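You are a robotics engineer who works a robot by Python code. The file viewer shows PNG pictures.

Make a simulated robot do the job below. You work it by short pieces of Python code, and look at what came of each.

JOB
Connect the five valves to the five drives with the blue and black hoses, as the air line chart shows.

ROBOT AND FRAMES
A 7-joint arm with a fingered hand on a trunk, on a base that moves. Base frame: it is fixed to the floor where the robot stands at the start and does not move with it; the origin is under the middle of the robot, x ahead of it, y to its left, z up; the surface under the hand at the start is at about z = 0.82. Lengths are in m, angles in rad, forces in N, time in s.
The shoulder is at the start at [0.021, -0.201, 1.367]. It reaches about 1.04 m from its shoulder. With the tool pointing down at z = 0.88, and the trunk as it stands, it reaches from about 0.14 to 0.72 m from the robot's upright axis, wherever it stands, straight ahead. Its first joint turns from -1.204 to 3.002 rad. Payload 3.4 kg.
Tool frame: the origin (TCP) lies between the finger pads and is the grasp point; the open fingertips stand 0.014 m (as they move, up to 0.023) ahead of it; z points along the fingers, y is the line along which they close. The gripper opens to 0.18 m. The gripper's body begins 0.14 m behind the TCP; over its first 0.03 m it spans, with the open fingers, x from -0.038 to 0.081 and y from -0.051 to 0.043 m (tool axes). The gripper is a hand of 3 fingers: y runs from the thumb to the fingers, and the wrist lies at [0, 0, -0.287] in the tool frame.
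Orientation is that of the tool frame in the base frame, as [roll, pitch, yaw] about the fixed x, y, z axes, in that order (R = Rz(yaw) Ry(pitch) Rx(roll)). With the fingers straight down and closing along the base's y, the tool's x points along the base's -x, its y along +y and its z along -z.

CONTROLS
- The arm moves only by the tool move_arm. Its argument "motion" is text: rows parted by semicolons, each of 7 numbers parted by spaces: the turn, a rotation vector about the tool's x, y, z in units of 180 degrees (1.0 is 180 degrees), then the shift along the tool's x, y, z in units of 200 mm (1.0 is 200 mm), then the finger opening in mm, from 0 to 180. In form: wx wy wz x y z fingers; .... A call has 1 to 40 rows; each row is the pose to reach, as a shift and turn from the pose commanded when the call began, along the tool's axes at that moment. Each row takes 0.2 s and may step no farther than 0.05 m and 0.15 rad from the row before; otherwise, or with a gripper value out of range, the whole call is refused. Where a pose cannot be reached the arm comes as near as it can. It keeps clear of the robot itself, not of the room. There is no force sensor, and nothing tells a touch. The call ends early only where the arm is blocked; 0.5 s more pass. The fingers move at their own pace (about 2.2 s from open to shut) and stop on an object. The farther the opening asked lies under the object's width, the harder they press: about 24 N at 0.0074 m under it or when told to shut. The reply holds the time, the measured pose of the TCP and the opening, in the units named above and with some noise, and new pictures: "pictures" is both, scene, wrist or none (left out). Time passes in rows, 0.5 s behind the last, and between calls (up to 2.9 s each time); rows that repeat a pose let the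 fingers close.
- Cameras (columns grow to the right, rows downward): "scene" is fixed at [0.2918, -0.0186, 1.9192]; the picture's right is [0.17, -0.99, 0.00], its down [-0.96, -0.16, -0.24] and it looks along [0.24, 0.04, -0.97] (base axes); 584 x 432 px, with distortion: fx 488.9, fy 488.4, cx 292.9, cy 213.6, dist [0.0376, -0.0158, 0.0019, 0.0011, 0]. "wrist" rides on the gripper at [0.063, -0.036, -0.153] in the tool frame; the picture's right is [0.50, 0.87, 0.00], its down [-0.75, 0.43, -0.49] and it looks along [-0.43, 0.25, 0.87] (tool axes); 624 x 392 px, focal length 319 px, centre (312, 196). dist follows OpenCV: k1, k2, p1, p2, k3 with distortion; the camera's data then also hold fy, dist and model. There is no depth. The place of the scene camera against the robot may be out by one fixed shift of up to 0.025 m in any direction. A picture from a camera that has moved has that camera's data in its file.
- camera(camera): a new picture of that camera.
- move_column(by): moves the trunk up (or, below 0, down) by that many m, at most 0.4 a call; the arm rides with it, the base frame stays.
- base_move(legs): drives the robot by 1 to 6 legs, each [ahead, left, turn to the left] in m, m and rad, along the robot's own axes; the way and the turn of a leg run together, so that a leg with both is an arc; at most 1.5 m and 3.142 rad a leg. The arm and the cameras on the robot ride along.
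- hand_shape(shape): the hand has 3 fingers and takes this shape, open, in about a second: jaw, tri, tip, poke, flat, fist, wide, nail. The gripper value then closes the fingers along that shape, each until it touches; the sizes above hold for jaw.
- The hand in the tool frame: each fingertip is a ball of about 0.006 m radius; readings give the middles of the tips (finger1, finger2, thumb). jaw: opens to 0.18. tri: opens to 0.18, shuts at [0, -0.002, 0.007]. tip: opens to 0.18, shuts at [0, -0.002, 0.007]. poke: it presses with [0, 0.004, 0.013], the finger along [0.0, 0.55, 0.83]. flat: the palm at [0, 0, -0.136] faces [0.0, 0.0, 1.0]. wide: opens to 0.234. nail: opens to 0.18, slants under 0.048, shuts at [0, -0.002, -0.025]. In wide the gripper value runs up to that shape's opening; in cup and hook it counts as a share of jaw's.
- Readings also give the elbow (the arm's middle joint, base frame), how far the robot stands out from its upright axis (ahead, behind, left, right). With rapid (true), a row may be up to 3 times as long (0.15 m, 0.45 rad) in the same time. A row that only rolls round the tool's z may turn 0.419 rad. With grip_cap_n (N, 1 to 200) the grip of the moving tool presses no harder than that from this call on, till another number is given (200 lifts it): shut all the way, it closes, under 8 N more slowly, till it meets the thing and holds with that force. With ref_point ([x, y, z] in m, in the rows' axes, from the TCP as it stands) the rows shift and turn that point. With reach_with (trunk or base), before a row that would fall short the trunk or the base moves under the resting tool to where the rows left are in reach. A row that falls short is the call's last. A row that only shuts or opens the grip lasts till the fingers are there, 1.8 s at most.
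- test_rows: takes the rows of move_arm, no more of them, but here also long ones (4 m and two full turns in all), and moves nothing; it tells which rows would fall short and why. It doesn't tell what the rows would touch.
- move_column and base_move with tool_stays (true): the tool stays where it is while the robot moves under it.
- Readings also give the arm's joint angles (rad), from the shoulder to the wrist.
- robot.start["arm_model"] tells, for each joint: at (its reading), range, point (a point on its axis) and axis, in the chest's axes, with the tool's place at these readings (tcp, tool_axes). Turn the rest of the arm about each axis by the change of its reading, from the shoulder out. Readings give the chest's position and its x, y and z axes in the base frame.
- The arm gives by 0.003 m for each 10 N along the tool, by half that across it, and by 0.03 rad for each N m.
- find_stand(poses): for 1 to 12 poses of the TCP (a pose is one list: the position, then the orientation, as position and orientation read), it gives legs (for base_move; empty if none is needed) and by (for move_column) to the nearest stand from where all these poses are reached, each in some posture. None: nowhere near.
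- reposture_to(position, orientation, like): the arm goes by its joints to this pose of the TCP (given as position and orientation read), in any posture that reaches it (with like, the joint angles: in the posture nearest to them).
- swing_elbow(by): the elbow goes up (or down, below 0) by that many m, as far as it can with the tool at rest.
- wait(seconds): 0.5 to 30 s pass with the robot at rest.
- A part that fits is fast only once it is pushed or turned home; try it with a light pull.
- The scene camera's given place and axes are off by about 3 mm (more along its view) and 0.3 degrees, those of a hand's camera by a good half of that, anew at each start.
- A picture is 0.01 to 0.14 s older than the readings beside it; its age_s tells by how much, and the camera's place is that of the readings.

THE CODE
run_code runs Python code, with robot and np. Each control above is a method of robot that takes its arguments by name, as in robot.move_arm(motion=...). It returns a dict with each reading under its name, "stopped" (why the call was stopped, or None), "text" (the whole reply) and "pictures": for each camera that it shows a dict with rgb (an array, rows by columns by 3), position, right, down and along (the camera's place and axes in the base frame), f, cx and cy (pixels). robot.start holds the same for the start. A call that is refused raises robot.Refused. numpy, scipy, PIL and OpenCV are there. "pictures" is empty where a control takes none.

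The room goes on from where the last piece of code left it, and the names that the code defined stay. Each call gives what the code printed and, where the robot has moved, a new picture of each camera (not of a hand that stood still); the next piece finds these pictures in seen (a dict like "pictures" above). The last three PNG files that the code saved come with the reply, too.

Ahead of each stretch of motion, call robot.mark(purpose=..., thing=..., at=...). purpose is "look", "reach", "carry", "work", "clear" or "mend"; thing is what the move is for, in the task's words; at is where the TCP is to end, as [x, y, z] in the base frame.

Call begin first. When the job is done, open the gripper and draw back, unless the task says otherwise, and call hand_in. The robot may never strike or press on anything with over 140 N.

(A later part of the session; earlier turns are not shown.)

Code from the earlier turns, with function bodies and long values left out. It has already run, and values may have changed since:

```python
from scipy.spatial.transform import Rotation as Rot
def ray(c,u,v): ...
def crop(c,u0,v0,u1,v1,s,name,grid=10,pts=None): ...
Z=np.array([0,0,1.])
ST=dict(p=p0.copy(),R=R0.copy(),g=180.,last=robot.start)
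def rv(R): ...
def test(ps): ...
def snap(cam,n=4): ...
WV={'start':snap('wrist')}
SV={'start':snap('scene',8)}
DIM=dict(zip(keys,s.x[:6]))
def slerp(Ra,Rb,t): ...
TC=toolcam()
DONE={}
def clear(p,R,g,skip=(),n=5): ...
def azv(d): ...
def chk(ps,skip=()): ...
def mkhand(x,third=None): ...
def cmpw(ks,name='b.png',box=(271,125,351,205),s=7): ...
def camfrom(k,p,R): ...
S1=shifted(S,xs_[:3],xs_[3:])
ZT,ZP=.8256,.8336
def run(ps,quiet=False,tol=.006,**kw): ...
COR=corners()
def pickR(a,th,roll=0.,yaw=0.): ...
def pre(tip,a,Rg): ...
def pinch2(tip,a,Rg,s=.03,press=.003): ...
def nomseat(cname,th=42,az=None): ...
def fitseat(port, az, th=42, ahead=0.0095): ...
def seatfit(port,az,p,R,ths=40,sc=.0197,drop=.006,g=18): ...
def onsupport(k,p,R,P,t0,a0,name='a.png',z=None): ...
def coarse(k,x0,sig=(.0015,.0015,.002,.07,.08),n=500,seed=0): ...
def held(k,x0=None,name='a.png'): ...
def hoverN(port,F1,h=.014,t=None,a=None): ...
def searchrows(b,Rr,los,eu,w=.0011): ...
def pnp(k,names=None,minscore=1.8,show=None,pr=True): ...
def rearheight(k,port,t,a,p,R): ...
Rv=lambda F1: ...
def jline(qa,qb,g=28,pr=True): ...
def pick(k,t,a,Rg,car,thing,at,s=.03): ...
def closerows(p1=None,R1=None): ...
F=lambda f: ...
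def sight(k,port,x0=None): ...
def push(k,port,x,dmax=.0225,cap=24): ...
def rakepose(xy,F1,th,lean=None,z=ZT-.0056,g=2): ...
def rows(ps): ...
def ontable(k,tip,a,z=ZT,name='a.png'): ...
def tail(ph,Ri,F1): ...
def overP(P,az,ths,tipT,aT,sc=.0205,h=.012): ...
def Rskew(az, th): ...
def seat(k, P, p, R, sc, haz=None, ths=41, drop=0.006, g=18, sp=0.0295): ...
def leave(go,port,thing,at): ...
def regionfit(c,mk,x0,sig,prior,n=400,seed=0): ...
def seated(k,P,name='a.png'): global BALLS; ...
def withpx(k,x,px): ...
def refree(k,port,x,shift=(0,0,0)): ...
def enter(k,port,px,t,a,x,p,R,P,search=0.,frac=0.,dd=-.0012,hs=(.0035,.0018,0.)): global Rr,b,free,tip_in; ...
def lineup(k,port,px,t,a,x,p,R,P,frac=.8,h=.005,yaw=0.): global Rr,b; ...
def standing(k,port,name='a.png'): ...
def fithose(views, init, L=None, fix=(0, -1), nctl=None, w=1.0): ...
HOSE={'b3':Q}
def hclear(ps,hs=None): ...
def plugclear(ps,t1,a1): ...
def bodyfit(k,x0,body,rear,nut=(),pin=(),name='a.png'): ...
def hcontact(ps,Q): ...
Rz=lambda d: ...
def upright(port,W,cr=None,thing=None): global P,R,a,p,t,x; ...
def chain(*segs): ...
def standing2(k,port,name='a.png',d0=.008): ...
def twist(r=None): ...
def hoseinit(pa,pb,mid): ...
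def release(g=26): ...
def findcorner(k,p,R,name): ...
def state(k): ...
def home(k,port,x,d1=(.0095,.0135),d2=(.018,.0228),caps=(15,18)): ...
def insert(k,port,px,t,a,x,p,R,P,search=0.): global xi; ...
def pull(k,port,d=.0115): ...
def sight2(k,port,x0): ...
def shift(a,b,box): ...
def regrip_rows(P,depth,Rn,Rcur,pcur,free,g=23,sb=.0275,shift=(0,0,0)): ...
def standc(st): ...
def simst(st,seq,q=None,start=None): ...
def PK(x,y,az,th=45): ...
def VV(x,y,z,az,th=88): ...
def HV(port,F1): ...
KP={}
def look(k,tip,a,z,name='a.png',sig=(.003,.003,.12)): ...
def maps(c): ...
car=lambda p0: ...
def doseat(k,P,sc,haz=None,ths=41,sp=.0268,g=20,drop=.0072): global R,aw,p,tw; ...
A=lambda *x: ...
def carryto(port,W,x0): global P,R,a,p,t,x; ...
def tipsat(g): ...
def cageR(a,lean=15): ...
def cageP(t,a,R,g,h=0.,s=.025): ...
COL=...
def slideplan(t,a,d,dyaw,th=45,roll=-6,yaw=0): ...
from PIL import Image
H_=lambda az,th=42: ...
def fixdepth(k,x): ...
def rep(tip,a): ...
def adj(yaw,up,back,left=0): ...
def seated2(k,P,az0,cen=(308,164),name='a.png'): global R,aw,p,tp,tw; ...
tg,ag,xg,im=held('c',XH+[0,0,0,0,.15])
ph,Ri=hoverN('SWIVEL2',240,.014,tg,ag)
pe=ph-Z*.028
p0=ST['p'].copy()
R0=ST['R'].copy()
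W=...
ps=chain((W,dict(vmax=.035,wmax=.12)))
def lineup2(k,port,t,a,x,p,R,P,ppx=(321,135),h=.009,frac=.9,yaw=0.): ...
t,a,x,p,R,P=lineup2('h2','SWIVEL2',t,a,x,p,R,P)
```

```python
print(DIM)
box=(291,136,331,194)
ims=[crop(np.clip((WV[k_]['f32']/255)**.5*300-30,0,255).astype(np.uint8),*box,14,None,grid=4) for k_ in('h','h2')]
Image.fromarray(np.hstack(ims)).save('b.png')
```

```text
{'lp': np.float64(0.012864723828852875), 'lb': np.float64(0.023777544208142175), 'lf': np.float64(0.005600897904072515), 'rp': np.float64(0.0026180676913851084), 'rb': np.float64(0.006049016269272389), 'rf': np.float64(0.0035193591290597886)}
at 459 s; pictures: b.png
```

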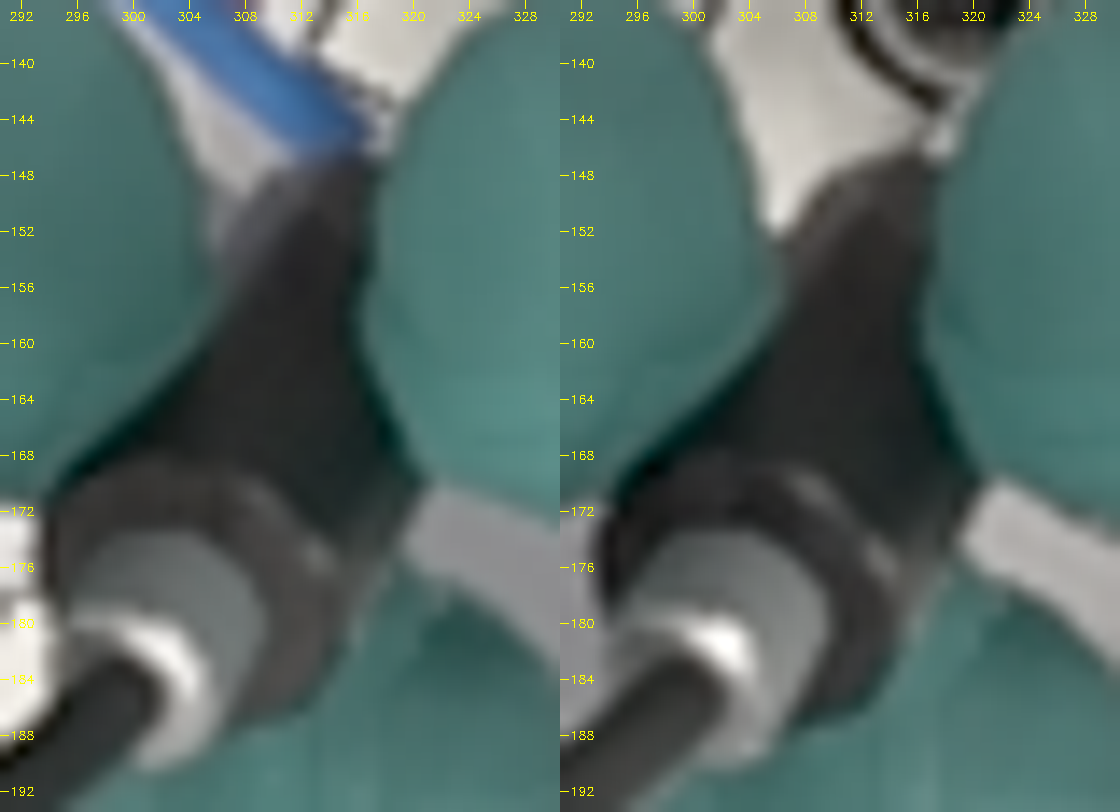

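```python
body=[(307.1,151.6),(309.1,148.7),(311.2,147.3),(313.7,146.6),(316.2,146.4),(320.7,169.8),(319.1,173.4),(317.3,176.2),(315.1,181.2)]
rear=[(292.8,175.5),(294.1,171.2),(300.5,168.4),(307.6,169.8),(313.4,175.5),(314.3,181.9),(311.9,186.2),(307.6,187.3)]
nut=[(294.8,177.6),(297.6,174.1),(301.9,173.2),(306.9,175.1),(309.8,179.8),(308,185.5),(304.8,190.1),(300.5,190.5)]
tb,ab,xb=bodyfit('h2',x,body,rear,nut,[(316.8,145.1),(318.1,143)]);print(np.round(R@ab,3),np.round((p+R@tb-P)*1e3,1),np.round(xb,4))
```

```text
rms 0.97 tip [ 6.1  4.  30.5] a [0.262 0.178 0.948] px [321.8 145.5] ball [10.4, 10.6, 10.7] s [22.6, 26.8, 27.2]
[ 0.006 -0.008 -1.   ] [-4.7 -0.4  8.6] [-0.001  -0.0008  0.0049  0.0226  0.3217]
at 459 s; pictures: a.png
```

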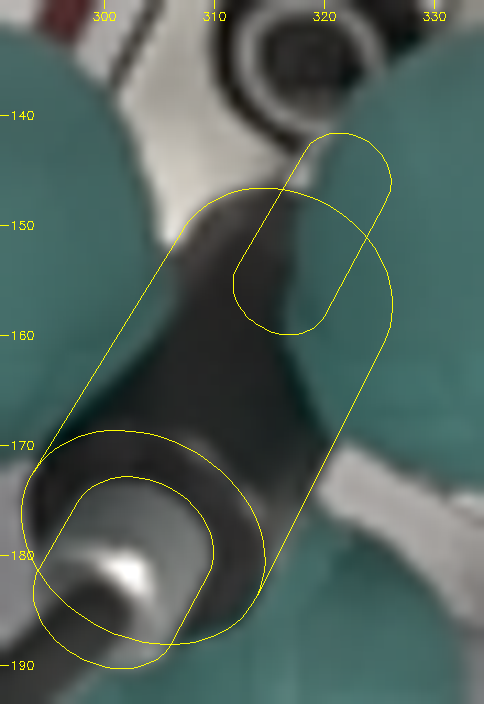

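```python
px=np.array([322.0,145.3]);t,a,x=tb,ab,xb
WV['h2']=WV.pop('h2')
ok=insert('s2','SWIVEL2',px,t,a,x,p,R,P,search=.0006);print(ok)
```

```text
t 461.0 pos [0.4605 0.0788 0.897 ] err mm [ 0.6 -0.7  2.1] rot [2.  1.6 1. ] w 0.0127 q [ 1.75  0.49 -2.16  1.86 -1.79  0.78  1.6 ] 
tips [[6.7, 4.9, 6.7], [-8.5, 6.6, 6.3], [-0.3, -9.5, 6.5]] chest z 1.3202
is2 n [0, 32, 32, 13] res [-0.14, 0.1, -0.04] rms 0.59 tip [ 4.5  6.4 31.2] a [0.247 0.233 0.941] th 19.4 ball [9.2, 9.1, 9.8] s [22.9, 26.6, 28.2]
score 27.8 tip px [323.9 149. ]
give mm [-0.2 -0.3  1.5] plug moved in hand [-1.5  2.4  0.7] tip-port [-2.5  2.1 -5.1]
is2 rear disc px [303.2 179.4] depth of pin mm 2.7 miss 0.7
j1s2 give [-0.8  0.3  4.3] twist [-0. -7.  2.]
js2 give [-0.9 -0.3  8. ] twist [ 2. -1.  0.]
js2 n [0, 29, 34, 12] res [-0.02, -0.02, -0.02] rms 0.41 tip [ 6.6  3.3 28.6] a [0.287 0.169 0.943] th 19.5 ball [9.4, 9.2, 8.7] s [22.4, 25.6, 25.0]
score 24.0 tip px [321.3 145.4]
tip-port [ -0.7  -0.4 -13.9]
js2 rear disc px [302.3 180.3] depth of pin mm 12.9 miss 1.3
True
at 463 s; pictures: scene, wrist, b.png, a.png
```

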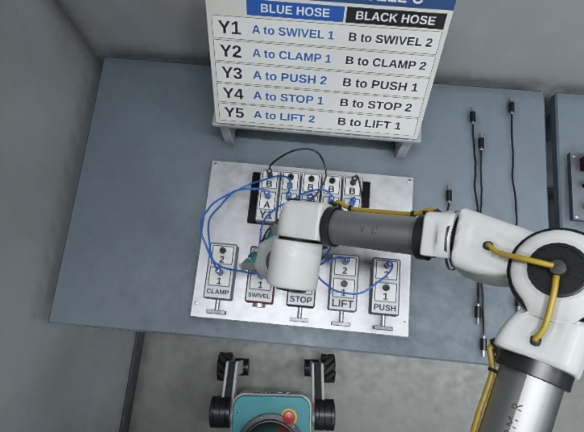

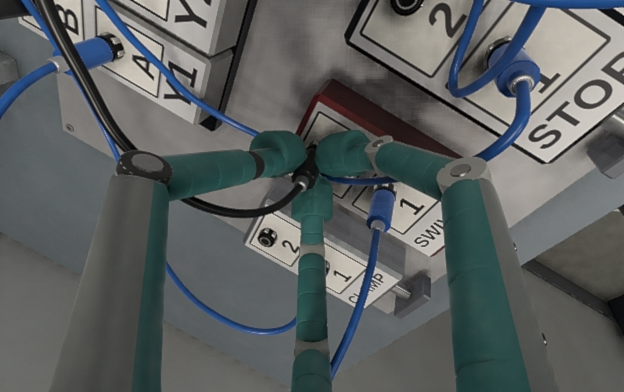

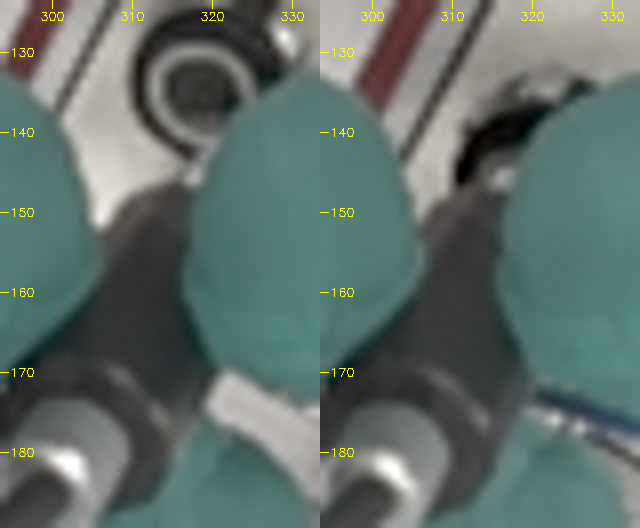

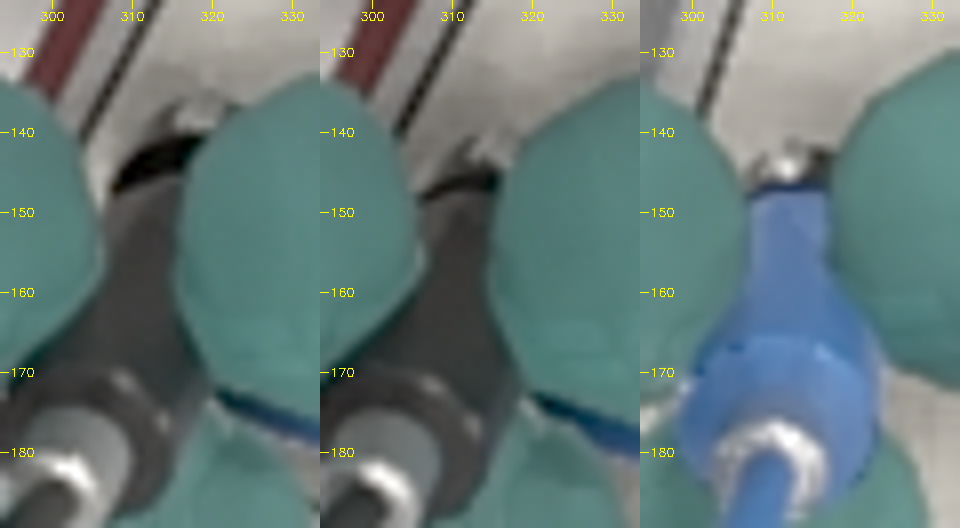

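```python
pull('ks2','SWIVEL2',.0095)
p3,R3,_=pnp('ks2',minscore=1.5); t2,a2,x2,im=held('ks2',x-[0,0,.002,0,0],name=None); rearheight('ks2','SWIVEL2',t2,a2,p3,R3)
```

```text
ks2 give [-0.2  0.2 -3.1] twist [ 6. -5.  1.]
rings ['CLAMP2'] res 0.1 vs cmd [ 0.2  0.1 -2.3] [-1.1  2.7  0.9]
ks2 n [0, 30, 33, 13] res [0.03, 0.07, 0.01] rms 0.37 tip [ 7.3  4.2 31.7] a [0.302 0.163 0.939] th 20.1 ball [9.3, 9.3, 9.2] s [24.2, 28.7, 28.2]
score 21.9 tip px [323.1 143.2]
ks2 rear disc px [304.5 178.2] depth of pin mm 12.6 miss 0.9
at 464 s; pictures: scene, wrist, b.png
```

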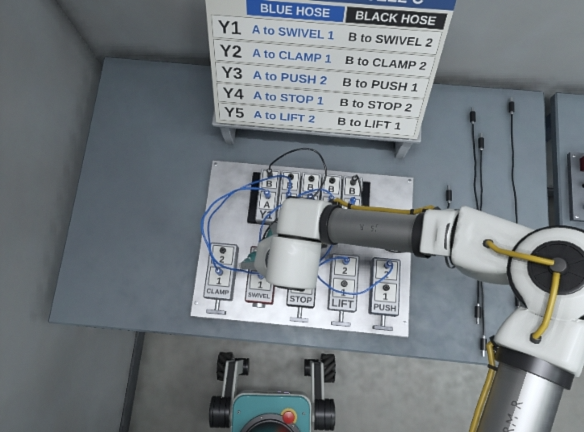

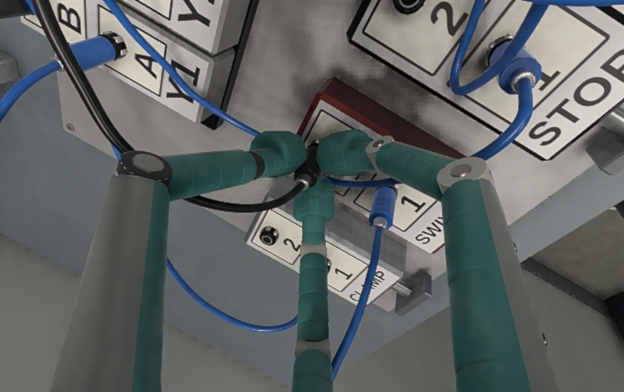

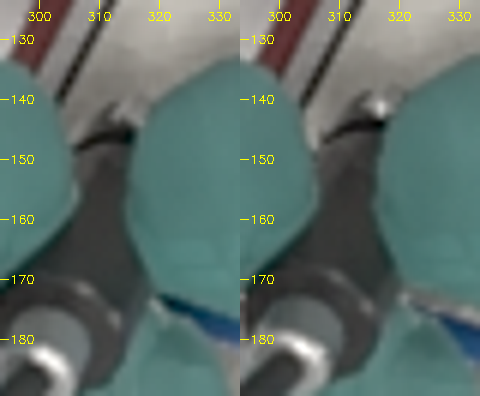

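```python
DONE['SWIVEL2']='black';print(KP['k4n'],KP['k3n'])
tn,an=KP['k4n'];Rg=pickR(an,45,0,-5);pp=pre(tn,an,Rg)
p0=ST['p'].copy();R0=ST['R'].copy();zt=-R0[:,2]
W1=[(p0+Z*.05+zt*[1,1,0]*.02,Rz(-4)@R0,24),(p0+Z*.10+[-.005,-.015,0],Rz(-16)@R0,24),(p0+Z*.15+[-.01,-.04,0],slerp(R0,Rg,.4),24)]
ps=chain(release(24),(W1,dict(vmax=.035,wmax=.12)));W2=[(np.array([.42,-.16,1.04]),slerp(R0,Rg,.7),26),(np.array([.385,-.35,.94]),slerp(R0,Rg,.95),26),(pp+[.01,.004,.02],Rg,26),(pp,Rg,26)]
ps2=chain(ps,(W2,dict(vmax=.045,wmax=.13)));print(len(ps),len(ps2),test(ps2)[:40],chk(ps2[3:],skip=('plugSWIVEL2',)),hclear(ps2[len(ps):]))
robot.mark(purpose='clear',thing='black plug in SWIVEL 2',at=ps[-1][0].tolist())
r=run(ps,grip_cap_n=12);WV['m']=snap('wrist',3);SV['m']=robot.camera(camera='scene')['pictures']['scene'];crop(SV['m'],190,130,420,330,5,'s.png')
Image.fromarray(WV['m']['rgb']).resize((1248,784),Image.LANCZOS).save('w.png')
```

```text
(array([ 0.3308, -0.4089,  0.8256]), array([-0.9976, -0.0687,  0.    ])) (array([ 0.3956, -0.392 ,  0.8256]), array([-0.9907,  0.136 ,  0.    ]))
12 26 every row is in reach
fingertips at the  (19.3, 'table', 'T.0.3', 22) [('b3', np.float64(102.1), 1, 'F2.0.0', [0.423, 0.005, 0.925]), ('b2', np.float64(155.2), 0, 'T.1.0', [0.604, 0.048, 0.945]), ('b1', np.float64(91.3), 0, 'F2.1.0', [0.414, 0.14, 1.008]), ('b4', np.float64(50.5), 6, 'F2.0.5', [0.43, -0.165, 0.956]), ('b5', np.float64(84.2), 2, 'T.0.0', [0.468, -0.065, 0.939])]
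t 466.9 pos [0.4511 0.0388 1.0424] err mm [ 1.2 -0.7  2. ] rot [ 1.7 -3.3  5. ] w 0.0235 q [ 1.89  0.51 -2.02  1.65 -1.14  1.29  1.53] 
tips [[15.8, 9.2, 6.6], [-16.5, 8.7, 7.3], [0.0, -18.2, 7.0]] chest z 1.3241
at 467 s; pictures: scene, wrist, s.png, w.png
```

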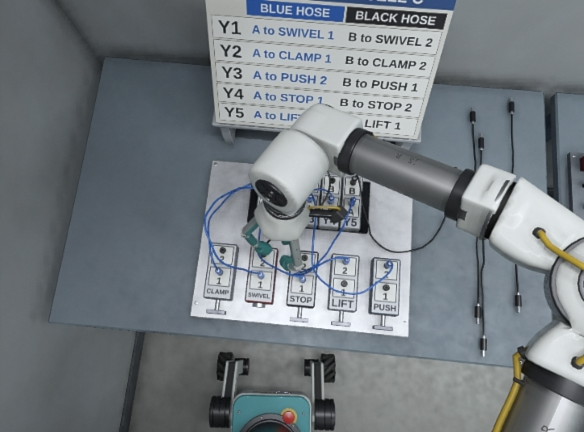

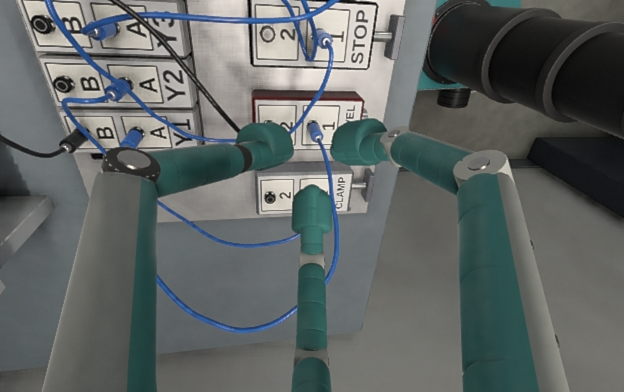

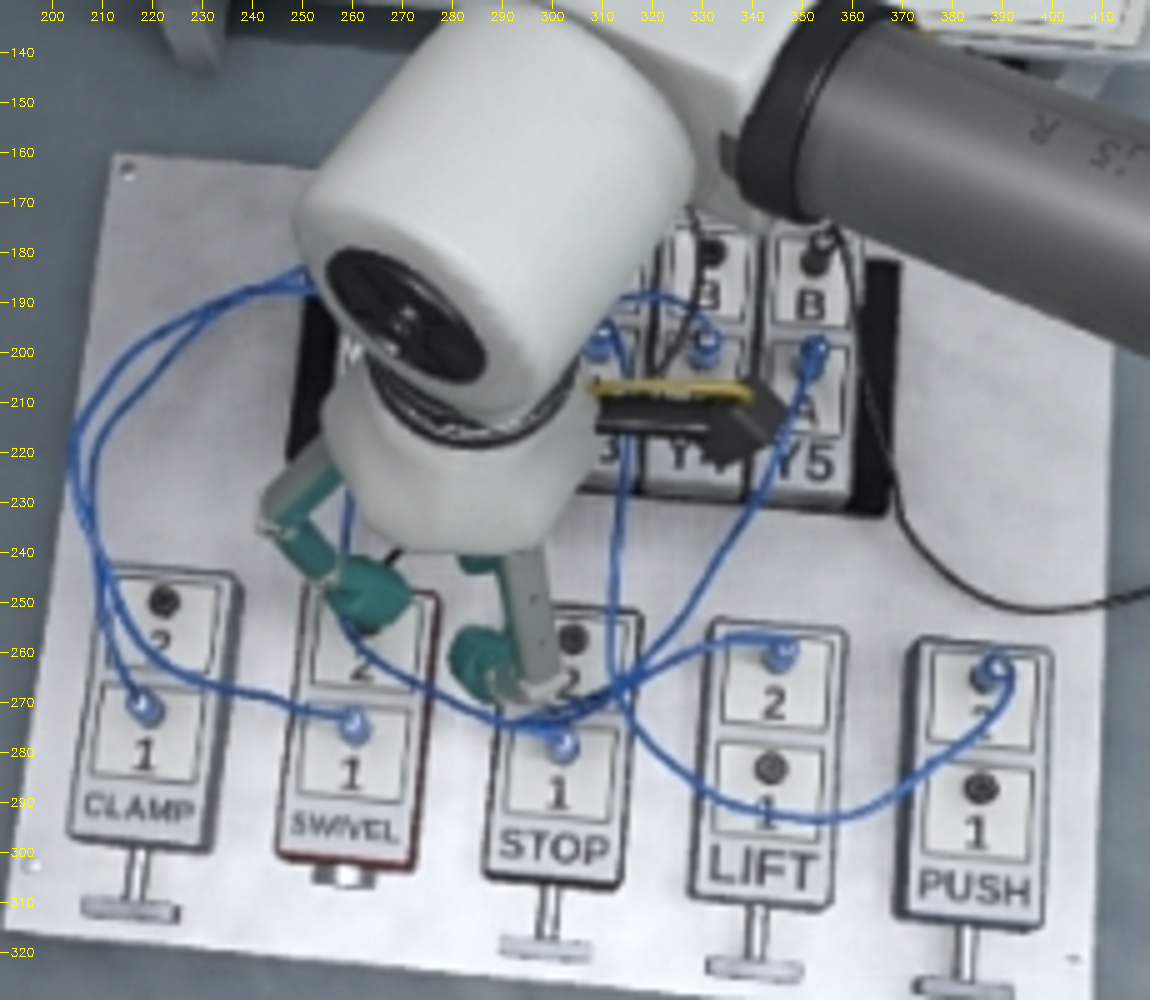

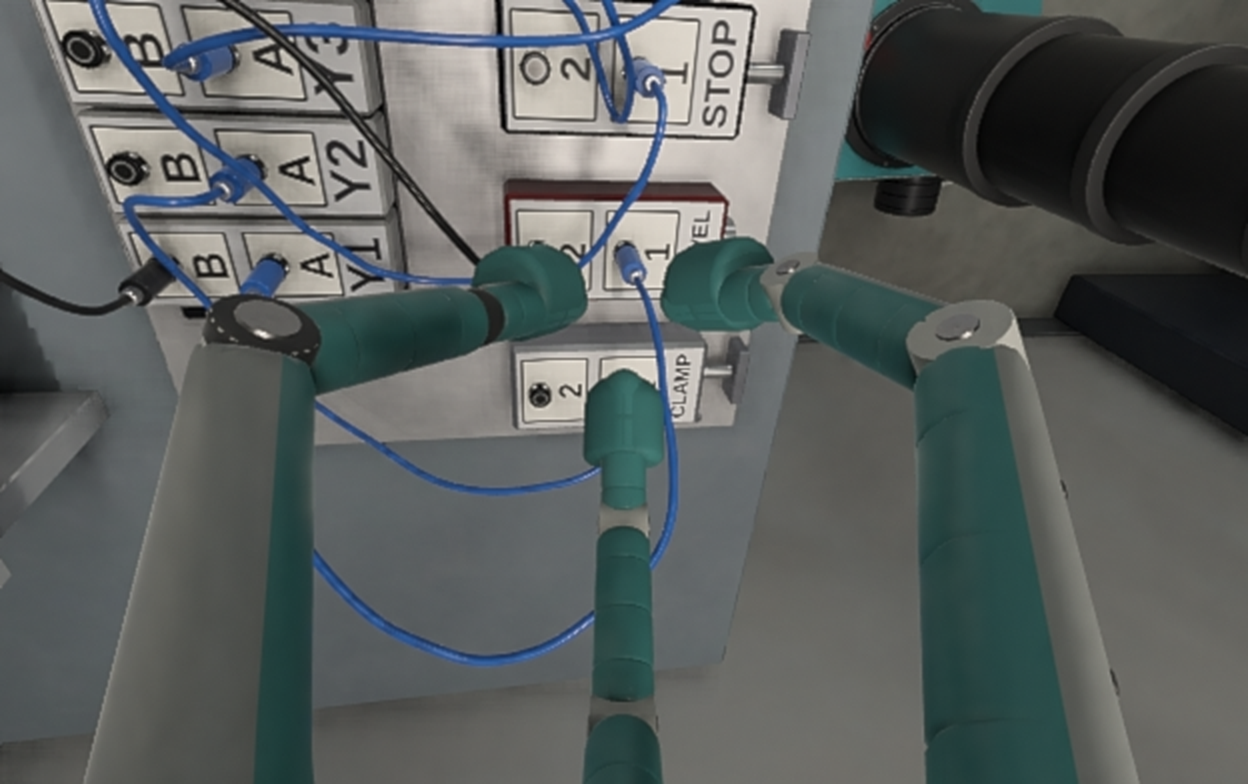

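```python
ps=chain((W2,dict(vmax=.045,wmax=.13)));s_=test(ps);print(len(ps),s_[:30],chk(ps))
if s_.startswith('every'):
    robot.mark(purpose='reach',thing='near plug of a black hose',at=pp.tolist())
    run(ps);WV['k4']=snap('wrist');t,a=look('k4',tn,an,ZT)
    t3,a3=look('k4',KP['k3n'][0],azv(182),ZT,name='c.png')
    SV['k4']=robot.camera(camera='scene')['pictures']['scene'];crop(SV['k4'],190,130,420,330,5,'s.png')
```

```text
14 every row is in reach
fingerti (19.3, 'table', 'T.0.3', 13)
t 470.8 pos [ 0.3698 -0.404   0.8506] err mm [ 0.8  2.2 -3.1] rot [-1.2 -2.3  6.3] w 0.0244 q [ 1.46  1.04 -2.22  1.13 -1.16  1.65  1.16] 
tips [[15.8, 9.2, 6.6], [-16.5, 8.7, 7.3], [0.2, -19.9, 6.8]] chest z 1.3183
region score 44.6 [-2.2  0.4] -0.5
edges [[22, 54, 26]] rms 0.3
plug [ 0.3289 -0.4078  0.8256] -178.1 edge step mm [ 0.4 -0.2]
region score 53.9 [-1.4 -0.2] 1.8
edges [[24, 81, 27]] rms 0.42
plug [ 0.3942 -0.3935  0.8256] -175.5 edge step mm [-0.1 -0.2]
at 471 s; pictures: scene, wrist, a.png, c.png, s.png
```

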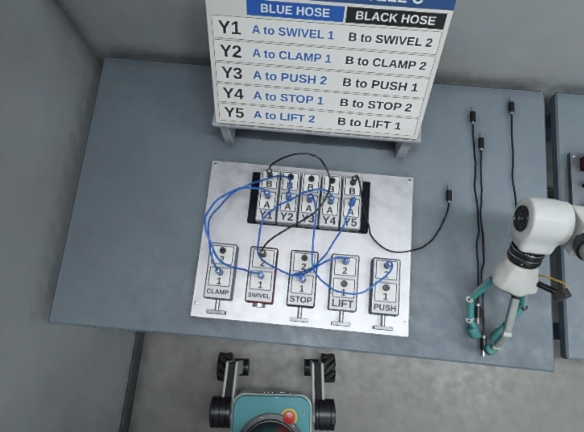

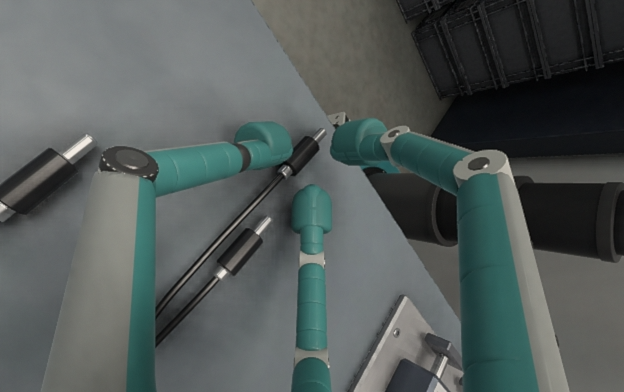

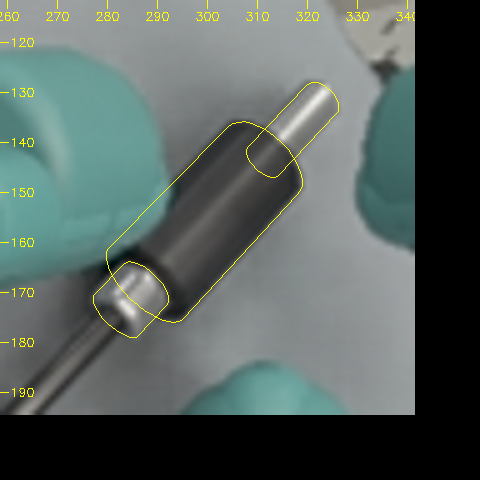

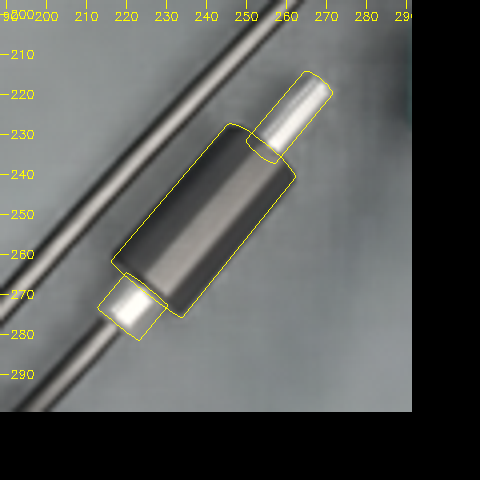

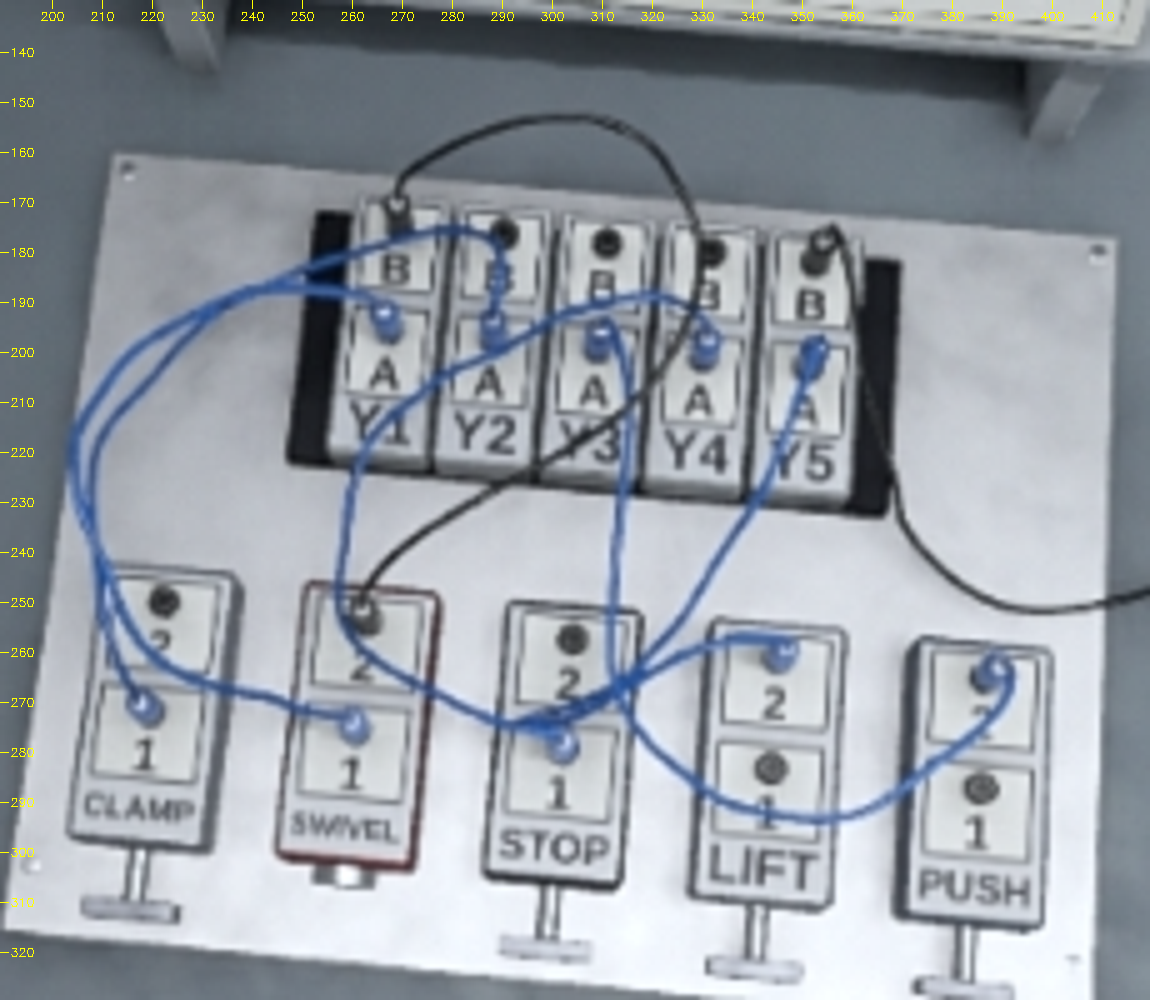

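```python
KP['k4n']=(t,a);KP['k3n']=(t3,a3)
S5=lambda L:np.array([(190+X/5-.5,130+Y/5-.5) for X,Y in L]);W2_=lambda L:np.array([(X/2-.5,Y/2-.5) for X,Y in L])
sp=S5([(400,185),(430,160),(500,125),(570,117),(640,135),(680,190),(700,250),(695,310),(665,365),(620,410),(550,455),(480,495),(420,535),(380,570),(365,595)])
wp=W2_([(120,303),(90,311),(50,300),(0,272),(225,0),(290,55),(340,100),(400,170),(450,235),(478,262)])
pm,Rm,_=pnp('m',minscore=1.5); cm=camfrom('m',pm,Rm)
```

```text
rings ['Y2B', 'Y3B'] res 0.2 vs cmd [ 0.6 -0.7  1.7] [ 2.2 -2.4  3.9]
at 471 s; pictures: none, as the robot has not moved
```

```python
cs=dict(S1)
init=hoseinit('Y1B','SWIVEL2',[(.68,.04,.96),(.66,-.02,.96),(.60,-.035,.96),(.54,.01,.96)])
HOSE['k2']=fithose([(cs,sp),(cm,wp)],init,L=.43);print(np.round(HOSE['k2'][::16],3).tolist())
tg,ag=mkhand(np.array([-.0005,0,.006,-.02,.3]))
for port in('Y2B','Y3B','Y4B'):
  print(port)
  for F1 in range(120,300,15):
    ph,Ri=hoverN(port,F1,.012,tg,ag);pe=ph-Z*.026
    print(F1,[c_ for c_ in clear(pe,Ri,10,skip=('f'+port,'valves'),n=2)],[(h[0],float(h[1]),h[3]) for h in hclear([(pe,Ri,10)]) if h[1]<6])
```

```text
len 0.416 cost 12.3
[[0.637, 0.097, 0.907], [0.645, 0.089, 0.933], [0.658, 0.068, 0.945], [0.669, 0.04, 0.949], [0.672, 0.012, 0.948], [0.661, -0.012, 0.949], [0.639, -0.028, 0.951], [0.612, -0.035, 0.954], [0.586, -0.033, 0.956], [0.562, -0.023, 0.957], [0.54, -0.006, 0.957], [0.522, 0.016, 0.954], [0.507, 0.038, 0.948], [0.492, 0.058, 0.937], [0.478, 0.073, 0.921]]
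Y2B
120 [(6.7, 'plugY1B', 'F1.0.8'), (10.7, 'plugY1A', 'F1.1.3')] [('b2', 0.9, 'F1.0.5')]
135 [(0.4, 'plugY1A', 'F1.1.3'), (16.5, 'plugY1B', 'F1.0.7')] [('b2', 5.9, 'F1.0.3'), ('b1', -6.2, 'F1.2.0'), ('k2', 5.7, 'F2.1.3')]
150 [(4.3, 'plugY1A', 'F1.1.3'), (12.0, 'plugY2A', 'F1.0.8')] [('k2', 3.0, 'F2.1.3')]
165 [(1.5, 'plugY2A', 'F1.1.0'), (14.4, 'plugY1B', 'F2.0.8')] [('k2', -1.6, 'F2.1.3')]
180 [(-9.5, 'plugY2A', 'F1.1.0'), (7.5, 'plugY1B', 'F2.1.0')] [('b3', 1.2, 'F1.1.3'), ('b2', -4.9, 'F1.1.2'), ('k2', -5.2, 'F2.1.3')]
195 [(-3.3, 'plugY2A', 'F1.1.0'), (4.3, 'plugY1B', 'F2.1.0')] [('b3', -5.3, 'F1.1.3'), ('b2', -0.9, 'F2.0.3'), ('k2', -4.8, 'F2.1.2')]
210 [(4.4, 'plugY1B', 'F2.1.0'), (7.6, 'plugY2A', 'F1.0.8')] [('b3', -5.6, 'F1.1.5'), ('b2', -4.8, 'F2.0.3'), ('k2', -4.5, 'T.1.5')]
225 [(-0.6, 'plugY3A', 'F1.1.3'), (8.2, 'plugY1B', 'F2.0.8')] [('b3', -5.0, 'F1.1.8'), ('b2', -5.3, 'F2.0.3'), ('k2', -6.1, 'T.1.5')]
240 [(6.0, 'plugY3A', 'F1.1.3'), (14.2, 'chart', 'T.1.8')] [('b3', -6.1, 'F1.2.0'), ('b2', -1.6, 'F2.0.3'), ('k2', -0.5, 'T.1.5')]
255 [(10.2, 'chart', 'T.1.8'), (15.6, 'fY3B', 'F1.0.5')] [('b2', 2.7, 'F2.0.3'), ('k2', 0.8, 'F1.2.0')]
270 [(8.8, 'plugY2A', 'F2.1.0'), (9.1, 'chart', 'T.1.8')] [('b2', 0.2, 'F2.1.5'), ('k2', -7.9, 'F1.2.0')]
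285 [(3.6, 'chart', 'cam'), (5.5, 'plugY2A', 'F2.1.0')] [('b2', -7.0, 'F2.1.3'), ('k2', -3.8, 'F1.2.0')]
Y3B
120 [(10.7, 'plugY2A', 'F1.1.3'), (14.7, 'chart', 'F2.1.7')] [('b3', -1.1, 'T.1.7'), ('b2', 3.1, 'F1.1.5'), ('k2', -2.1, 'F2.1.5')]
135 [(0.4, 'plugY2A', 'F1.1.3'), (19.5, 'chart', 'F2.1.7')] [('b2', -7.0, 'F1.1.7'), ('k2', -5.9, 'F2.1.5')]
150 [(4.3, 'plugY2A', 'F1.1.3'), (12.0, 'plugY3A', 'F1.0.8')] [('b3', -2.8, 'F1.1.5'), ('b2', 3.7, 'F1.1.5'), ('k2', -8.0, 'F2.1.5')]
165 [(1.5, 'plugY3A', 'F1.1.0'), (16.4, 'fY3A', 'F1.0.7')] [('b3', -4.4, 'F1.1.5'), ('b4', 5.6, 'F1.1.0'), ('k2', -1.9, 'F2.1.5')]
180 [(-9.5, 'plugY3A', 'F1.1.0'), (15.3, 'fY3A', 'F1.0.7')] [('b4', -5.0, 'F1.1.0'), ('k2', 3.4, 'T.1.5')]
195 [(-3.3, 'plugY3A', 'F1.1.0'), (15.6, 'fY3A', 'F1.0.7')] [('b4', -2.7, 'F1.1.2'), ('k2', 0.6, 'F1.2.2')]
210 [(7.6, 'plugY3A', 'F1.0.8'), (8.9, 'plugY4A', 'F1.1.3')] [('b3', 5.6, 'F1.1.7'), ('k2', -4.0, 'F1.2.2')]
225 [(-0.6, 'plugY4A', 'F1.1.3'), (17.8, 'plugY3A', 'F1.0.8')] [('b3', -6.8, 'F1.1.5'), ('b2', 4.3, 'F2.1.5'), ('k2', 5.5, 'F1.2.0')]
240 [(6.0, 'plugY4A', 'F1.1.3'), (14.2, 'chart', 'T.1.8')] [('b3', 5.1, 'F1.1.5')]
255 [(10.2, 'chart', 'T.1.8'), (15.6, 'fY4B', 'F1.0.5')] [('k2', 5.3, 'T.1.5')]
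270 [(8.8, 'plugY3A', 'F2.1.0'), (9.1, 'chart', 'T.1.8')] [('b3', 3.3, 'F2.1.5'), ('k2', 2.8, 'T.1.5')]
285 [(3.6, 'chart', 'cam'), (5.5, 'plugY3A', 'F2.1.0')] [('b3', -1.2, 'F2.1.5'), ('k2', -0.2, 'T.1.5')]
Y4B
120 [(10.7, 'plugY3A', 'F1.1.3'), (14.7, 'chart', 'F2.1.7')] []
135 [(0.4, 'plugY3A', 'F1.1.3'), (11.2, 'plugY5B', 'T.0.8')] [('b3', -7.6, 'F1.1.8')]
150 [(4.3, 'plugY3A', 'F1.1.3'), (4.5, 'plugY5B', 'T.1.0')] [('b3', 2.5, 'F1.1.8'), ('b4', 4.9, 'F1.1.3'), ('k2', -2.9, 'F2.1.5')]
165 [(1.5, 'plugY4A', 'F1.1.0'), (2.1, 'plugY5B', 'T.1.0')] [('b3', 5.1, 'F1.1.2'), ('k2', -7.2, 'F2.1.5')]
180 [(-9.5, 'plugY4A', 'F1.1.0'), (3.0, 'plugY5B', 'T.1.0')] [('b3', -5.0, 'F1.1.0'), ('k2', 2.6, 'F2.1.5')]
195 [(-3.3, 'plugY4A', 'F1.1.0'), (9.3, 'plugY5B', 'T.1.0')] [('b3', 0.7, 'F1.1.0')]
210 [(7.6, 'plugY4A', 'F1.0.8'), (8.9, 'plugY5A', 'F1.1.3')] [('b5', -0.9, 'F1.1.8')]
225 [(-0.6, 'plugY5A', 'F1.1.3'), (17.8, 'plugY4A', 'F1.0.8')] [('b5', -4.4, 'F1.1.7')]
240 [(6.0, 'plugY5A', 'F1.1.3'), (11.0, 'plugY5B', 'F1.0.8')] [('b3', 5.1, 'F2.1.7')]
255 [(0.8, 'plugY5B', 'F1.0.8'), (10.2, 'chart', 'T.1.8')] [('b3', -0.4, 'F2.1.5'), ('k2', 0.8, 'F2.1.7')]
270 [(-10.0, 'plugY5B', 'F1.1.0'), (8.8, 'plugY4A', 'F2.1.0')] [('b3', -2.4, 'F2.1.5'), ('k2', -8.1, 'F2.1.7')]
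285 [(-3.4, 'plugY5B', 'F1.0.8'), (3.6, 'chart', 'cam')] [('b3', 0.3, 'F2.1.2'), ('k2', -0.1, 'F2.1.7')]
at 471 s; pictures: none, as the robot has not moved
```

```python
t,a=KP['k4n'];Rg=pickR(a,45,0,-3);pn=pinch2(t,a,Rg,s=.029);print(plugclear(pn,*KP['k3n']),plugclear(pn,*KP['k5n']))
pS,RS=nomseat('PUSHFR',41,148)
car=lambda p0:[(p0+[.03,.012,.05],H_(172,44),11),(np.array([.45,-.32,.915]),H_(161,42),11),(np.array([.503,-.25,.905]),H_(152,41),11),(pS+Z*.012,RS,11)]
ps=chain(pn,(car(pn[-1][0]),dict(vmax=.035,wmax=.12)));print(hclear(ps[6:]))
robot.mark(purpose='reach',thing='near plug of a black hose',at=pn[-1][0].tolist())
out=pick('k4',t,a,Rg,car,'black plug to Y2 B',pS,s=.029)
```

```text
(np.float64(11.5), 4, 'F2.0.8', np.int64(0)) (np.float64(33.2), 3, 'T.1.8', np.int64(0))
[('b3', np.float64(152.4), 9, 'F2.1.7', [0.599, -0.044, 0.907]), ('b2', np.float64(241.5), 9, 'F2.1.3', [0.594, 0.048, 0.915]), ('b1', np.float64(282.3), 9, 'F1.0.0', [0.415, 0.077, 0.899]), ('b4', np.float64(13.8), 9, 'F1.0.5', [0.479, -0.184, 0.914]), ('b5', np.float64(92.6), 9, 'F1.0.7', [0.476, -0.104, 0.92]), ('k2', np.float64(166.4), 9, 'F2.2.0', [0.599, -0.035, 0.955])]
18 every row is in reach (11.5, 'plugPUSH2', 'F1.0.0', 8)
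t 472.6 pos [ 0.3597 -0.4056  0.8358] err mm [1.8 1.3 0.9] rot [-1.8  2.3 -4.4] w 0.0146 q [ 1.43  1.05 -2.22  1.13 -1.15  1.62  1.16] 
tips [[6.3, 3.8, 4.8], [-10.3, 6.8, 7.1], [0.2, -12.7, 5.8]] chest z 1.3168
score 54.9 edges [[0, 37, 25]] rms 0.3
centre [-4.8 -2.8  7.3] tip [13.1  3.8 26.4] a [0.6613 0.2477 0.7081] theta 44.5 ball dist [11.0, 11.0, 11.1] s [19.8, 28.4, 27.2] pinch above axis 0.3
t 476.1 pos [ 0.502  -0.2103  0.8885] err mm [ 2.3  0.  -1.1] rot [ 1.3 -0.1 -2.6] w 0.0143 q [ 1.33  0.74 -2.02  0.75 -0.74  1.74  1.61] 
tips [[8.4, 3.9, 4.4], [-11.0, 5.9, 7.5], [0.3, -13.3, 7.3]] chest z 1.3179
score 51.8 edges [[0, 38, 27]] rms 0.39
centre [-5.7 -3.9  8.2] tip [12.   5.1 26.5] a [0.6554 0.3334 0.6777] theta 47.3 ball dist [13.8, 11.2, 11.2] s [17.7, 27.7, 26.8] pinch above axis 0.9
rings ['PUSH1'] res 0.1 vs cmd [ 2.3  0.3 -0.8] [ 2.5 -0.1 -3.2]
at 476 s; pictures: scene, wrist, b.png
```

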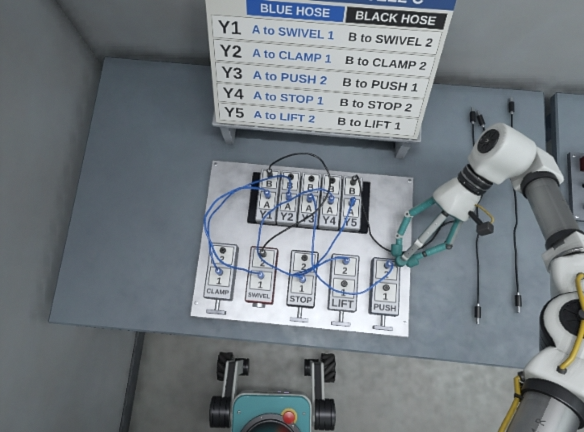

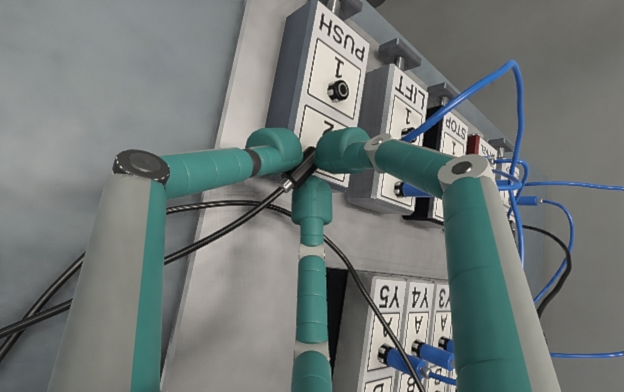

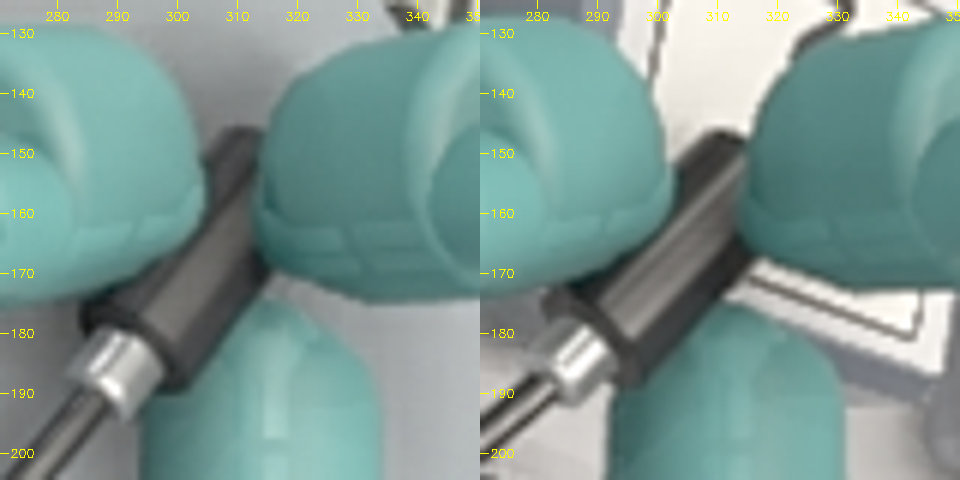

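```python
tipT,aT,xh,p,R=out;print(COR['PUSHFR'])
ok=doseat('k4',COR['PUSHFR'][0],.027)
if ok: cmpw(['ak4','sk4','sk2'],s=5)
```

```text
(array([ 0.4983, -0.2094,  0.862 ]), np.float64(139.03486632488995))
hand az 147.7 plug [-0.86  0.5   0.11] pinch s 27.2 back -1.4
every row is in reach [(2.6, 'PUSH', 'F2.0.0'), (8.4, 'plugPUSH2', 'F1.0.0'), (9.6, 'fPUSH2', 'F1.0.0')]
t 477.6 pos [ 0.4992 -0.2101  0.8747] err mm [ 2.8 -0.7  2.9] rot [ 6.3 -1.8 -0.7] w 0.0191 q [ 1.31  0.73 -2.02  0.73 -0.73  1.72  1.59] 
tips [[10.9, 5.4, 5.6], [-8.2, 8.4, 5.2], [-0.3, -17.1, 6.8]] chest z 1.3181
rings ['PUSH1'] res 0.1 vs cmd [ 2.2 -0.2  2.5] [ 6.7 -2.1 -1.6]
score 31.9 az 145.6 hand az 147.6 pitch 1.9 support s,left [30.9 -1.7] balls s,left,up [[18.6, -0.5, 11.9], [28.6, -13.1, 1.1], [32.5, 12.8, -4.4]]
at 478 s; pictures: scene, wrist, a.png, b.png
```

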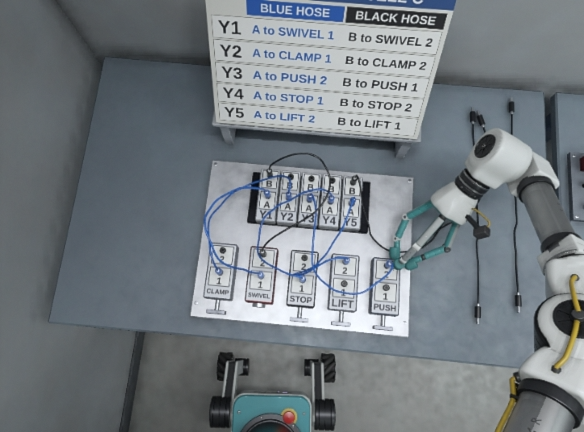

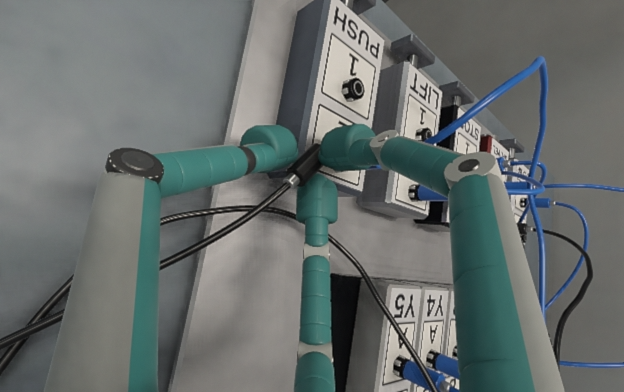

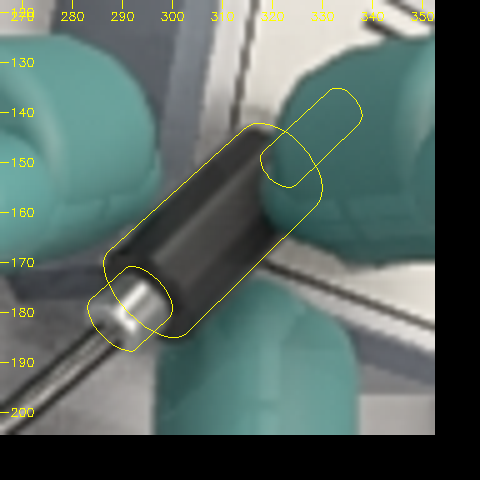

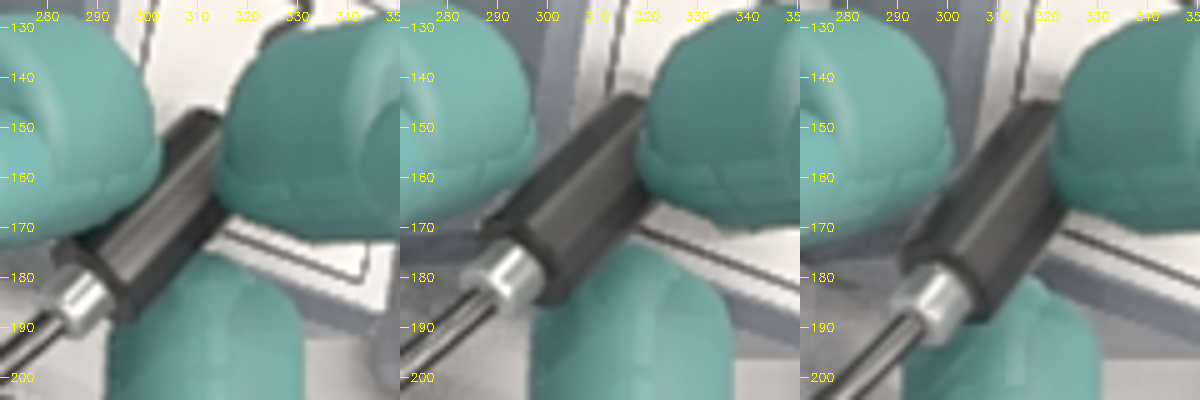

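```python
p0=ST['p'].copy();R0=ST['R'].copy();ah=azv(146)
ps=[(p0+Z*.004-ah*.0005,R0,21),(p0+Z*.004-ah*.0005,R0,21),(p0+Z*.0012-ah*.0005,R0,20),(p0+Z*.0012-ah*.0005,R0,20)]
r=run(ps);WV['s2']=snap('wrist');tw,aw,p,R=seated('s2',COR['PUSHFR'][0]);cmpw(['sk4','s2','sk2'],s=5)
```

```text
t 479.1 pos [ 0.498  -0.2089  0.8776] err mm [1.1 0.8 4.6] rot [ 8.2  0.5 -0.7] w 0.018 q [ 1.31  0.73 -2.02  0.73 -0.73  1.73  1.59] 
tips [[10.9, 5.4, 5.6], [-10.3, 7.3, 5.7], [-0.3, -17.1, 6.8]] chest z 1.3191
rings ['PUSH1'] res 0.0 vs cmd [0.9 0.1 4. ] [ 7.9  0.4 -0.9]
score 28.1 az 133.8 hand az 147.6 pitch -1.9 support s,left [25.5 -1.9] balls s,left,up [[14.3, 2.3, 15.2], [21.9, -12.4, 1.7], [29.5, 12.6, -2.0]]
at 479 s; pictures: scene, wrist, a.png, b.png
```

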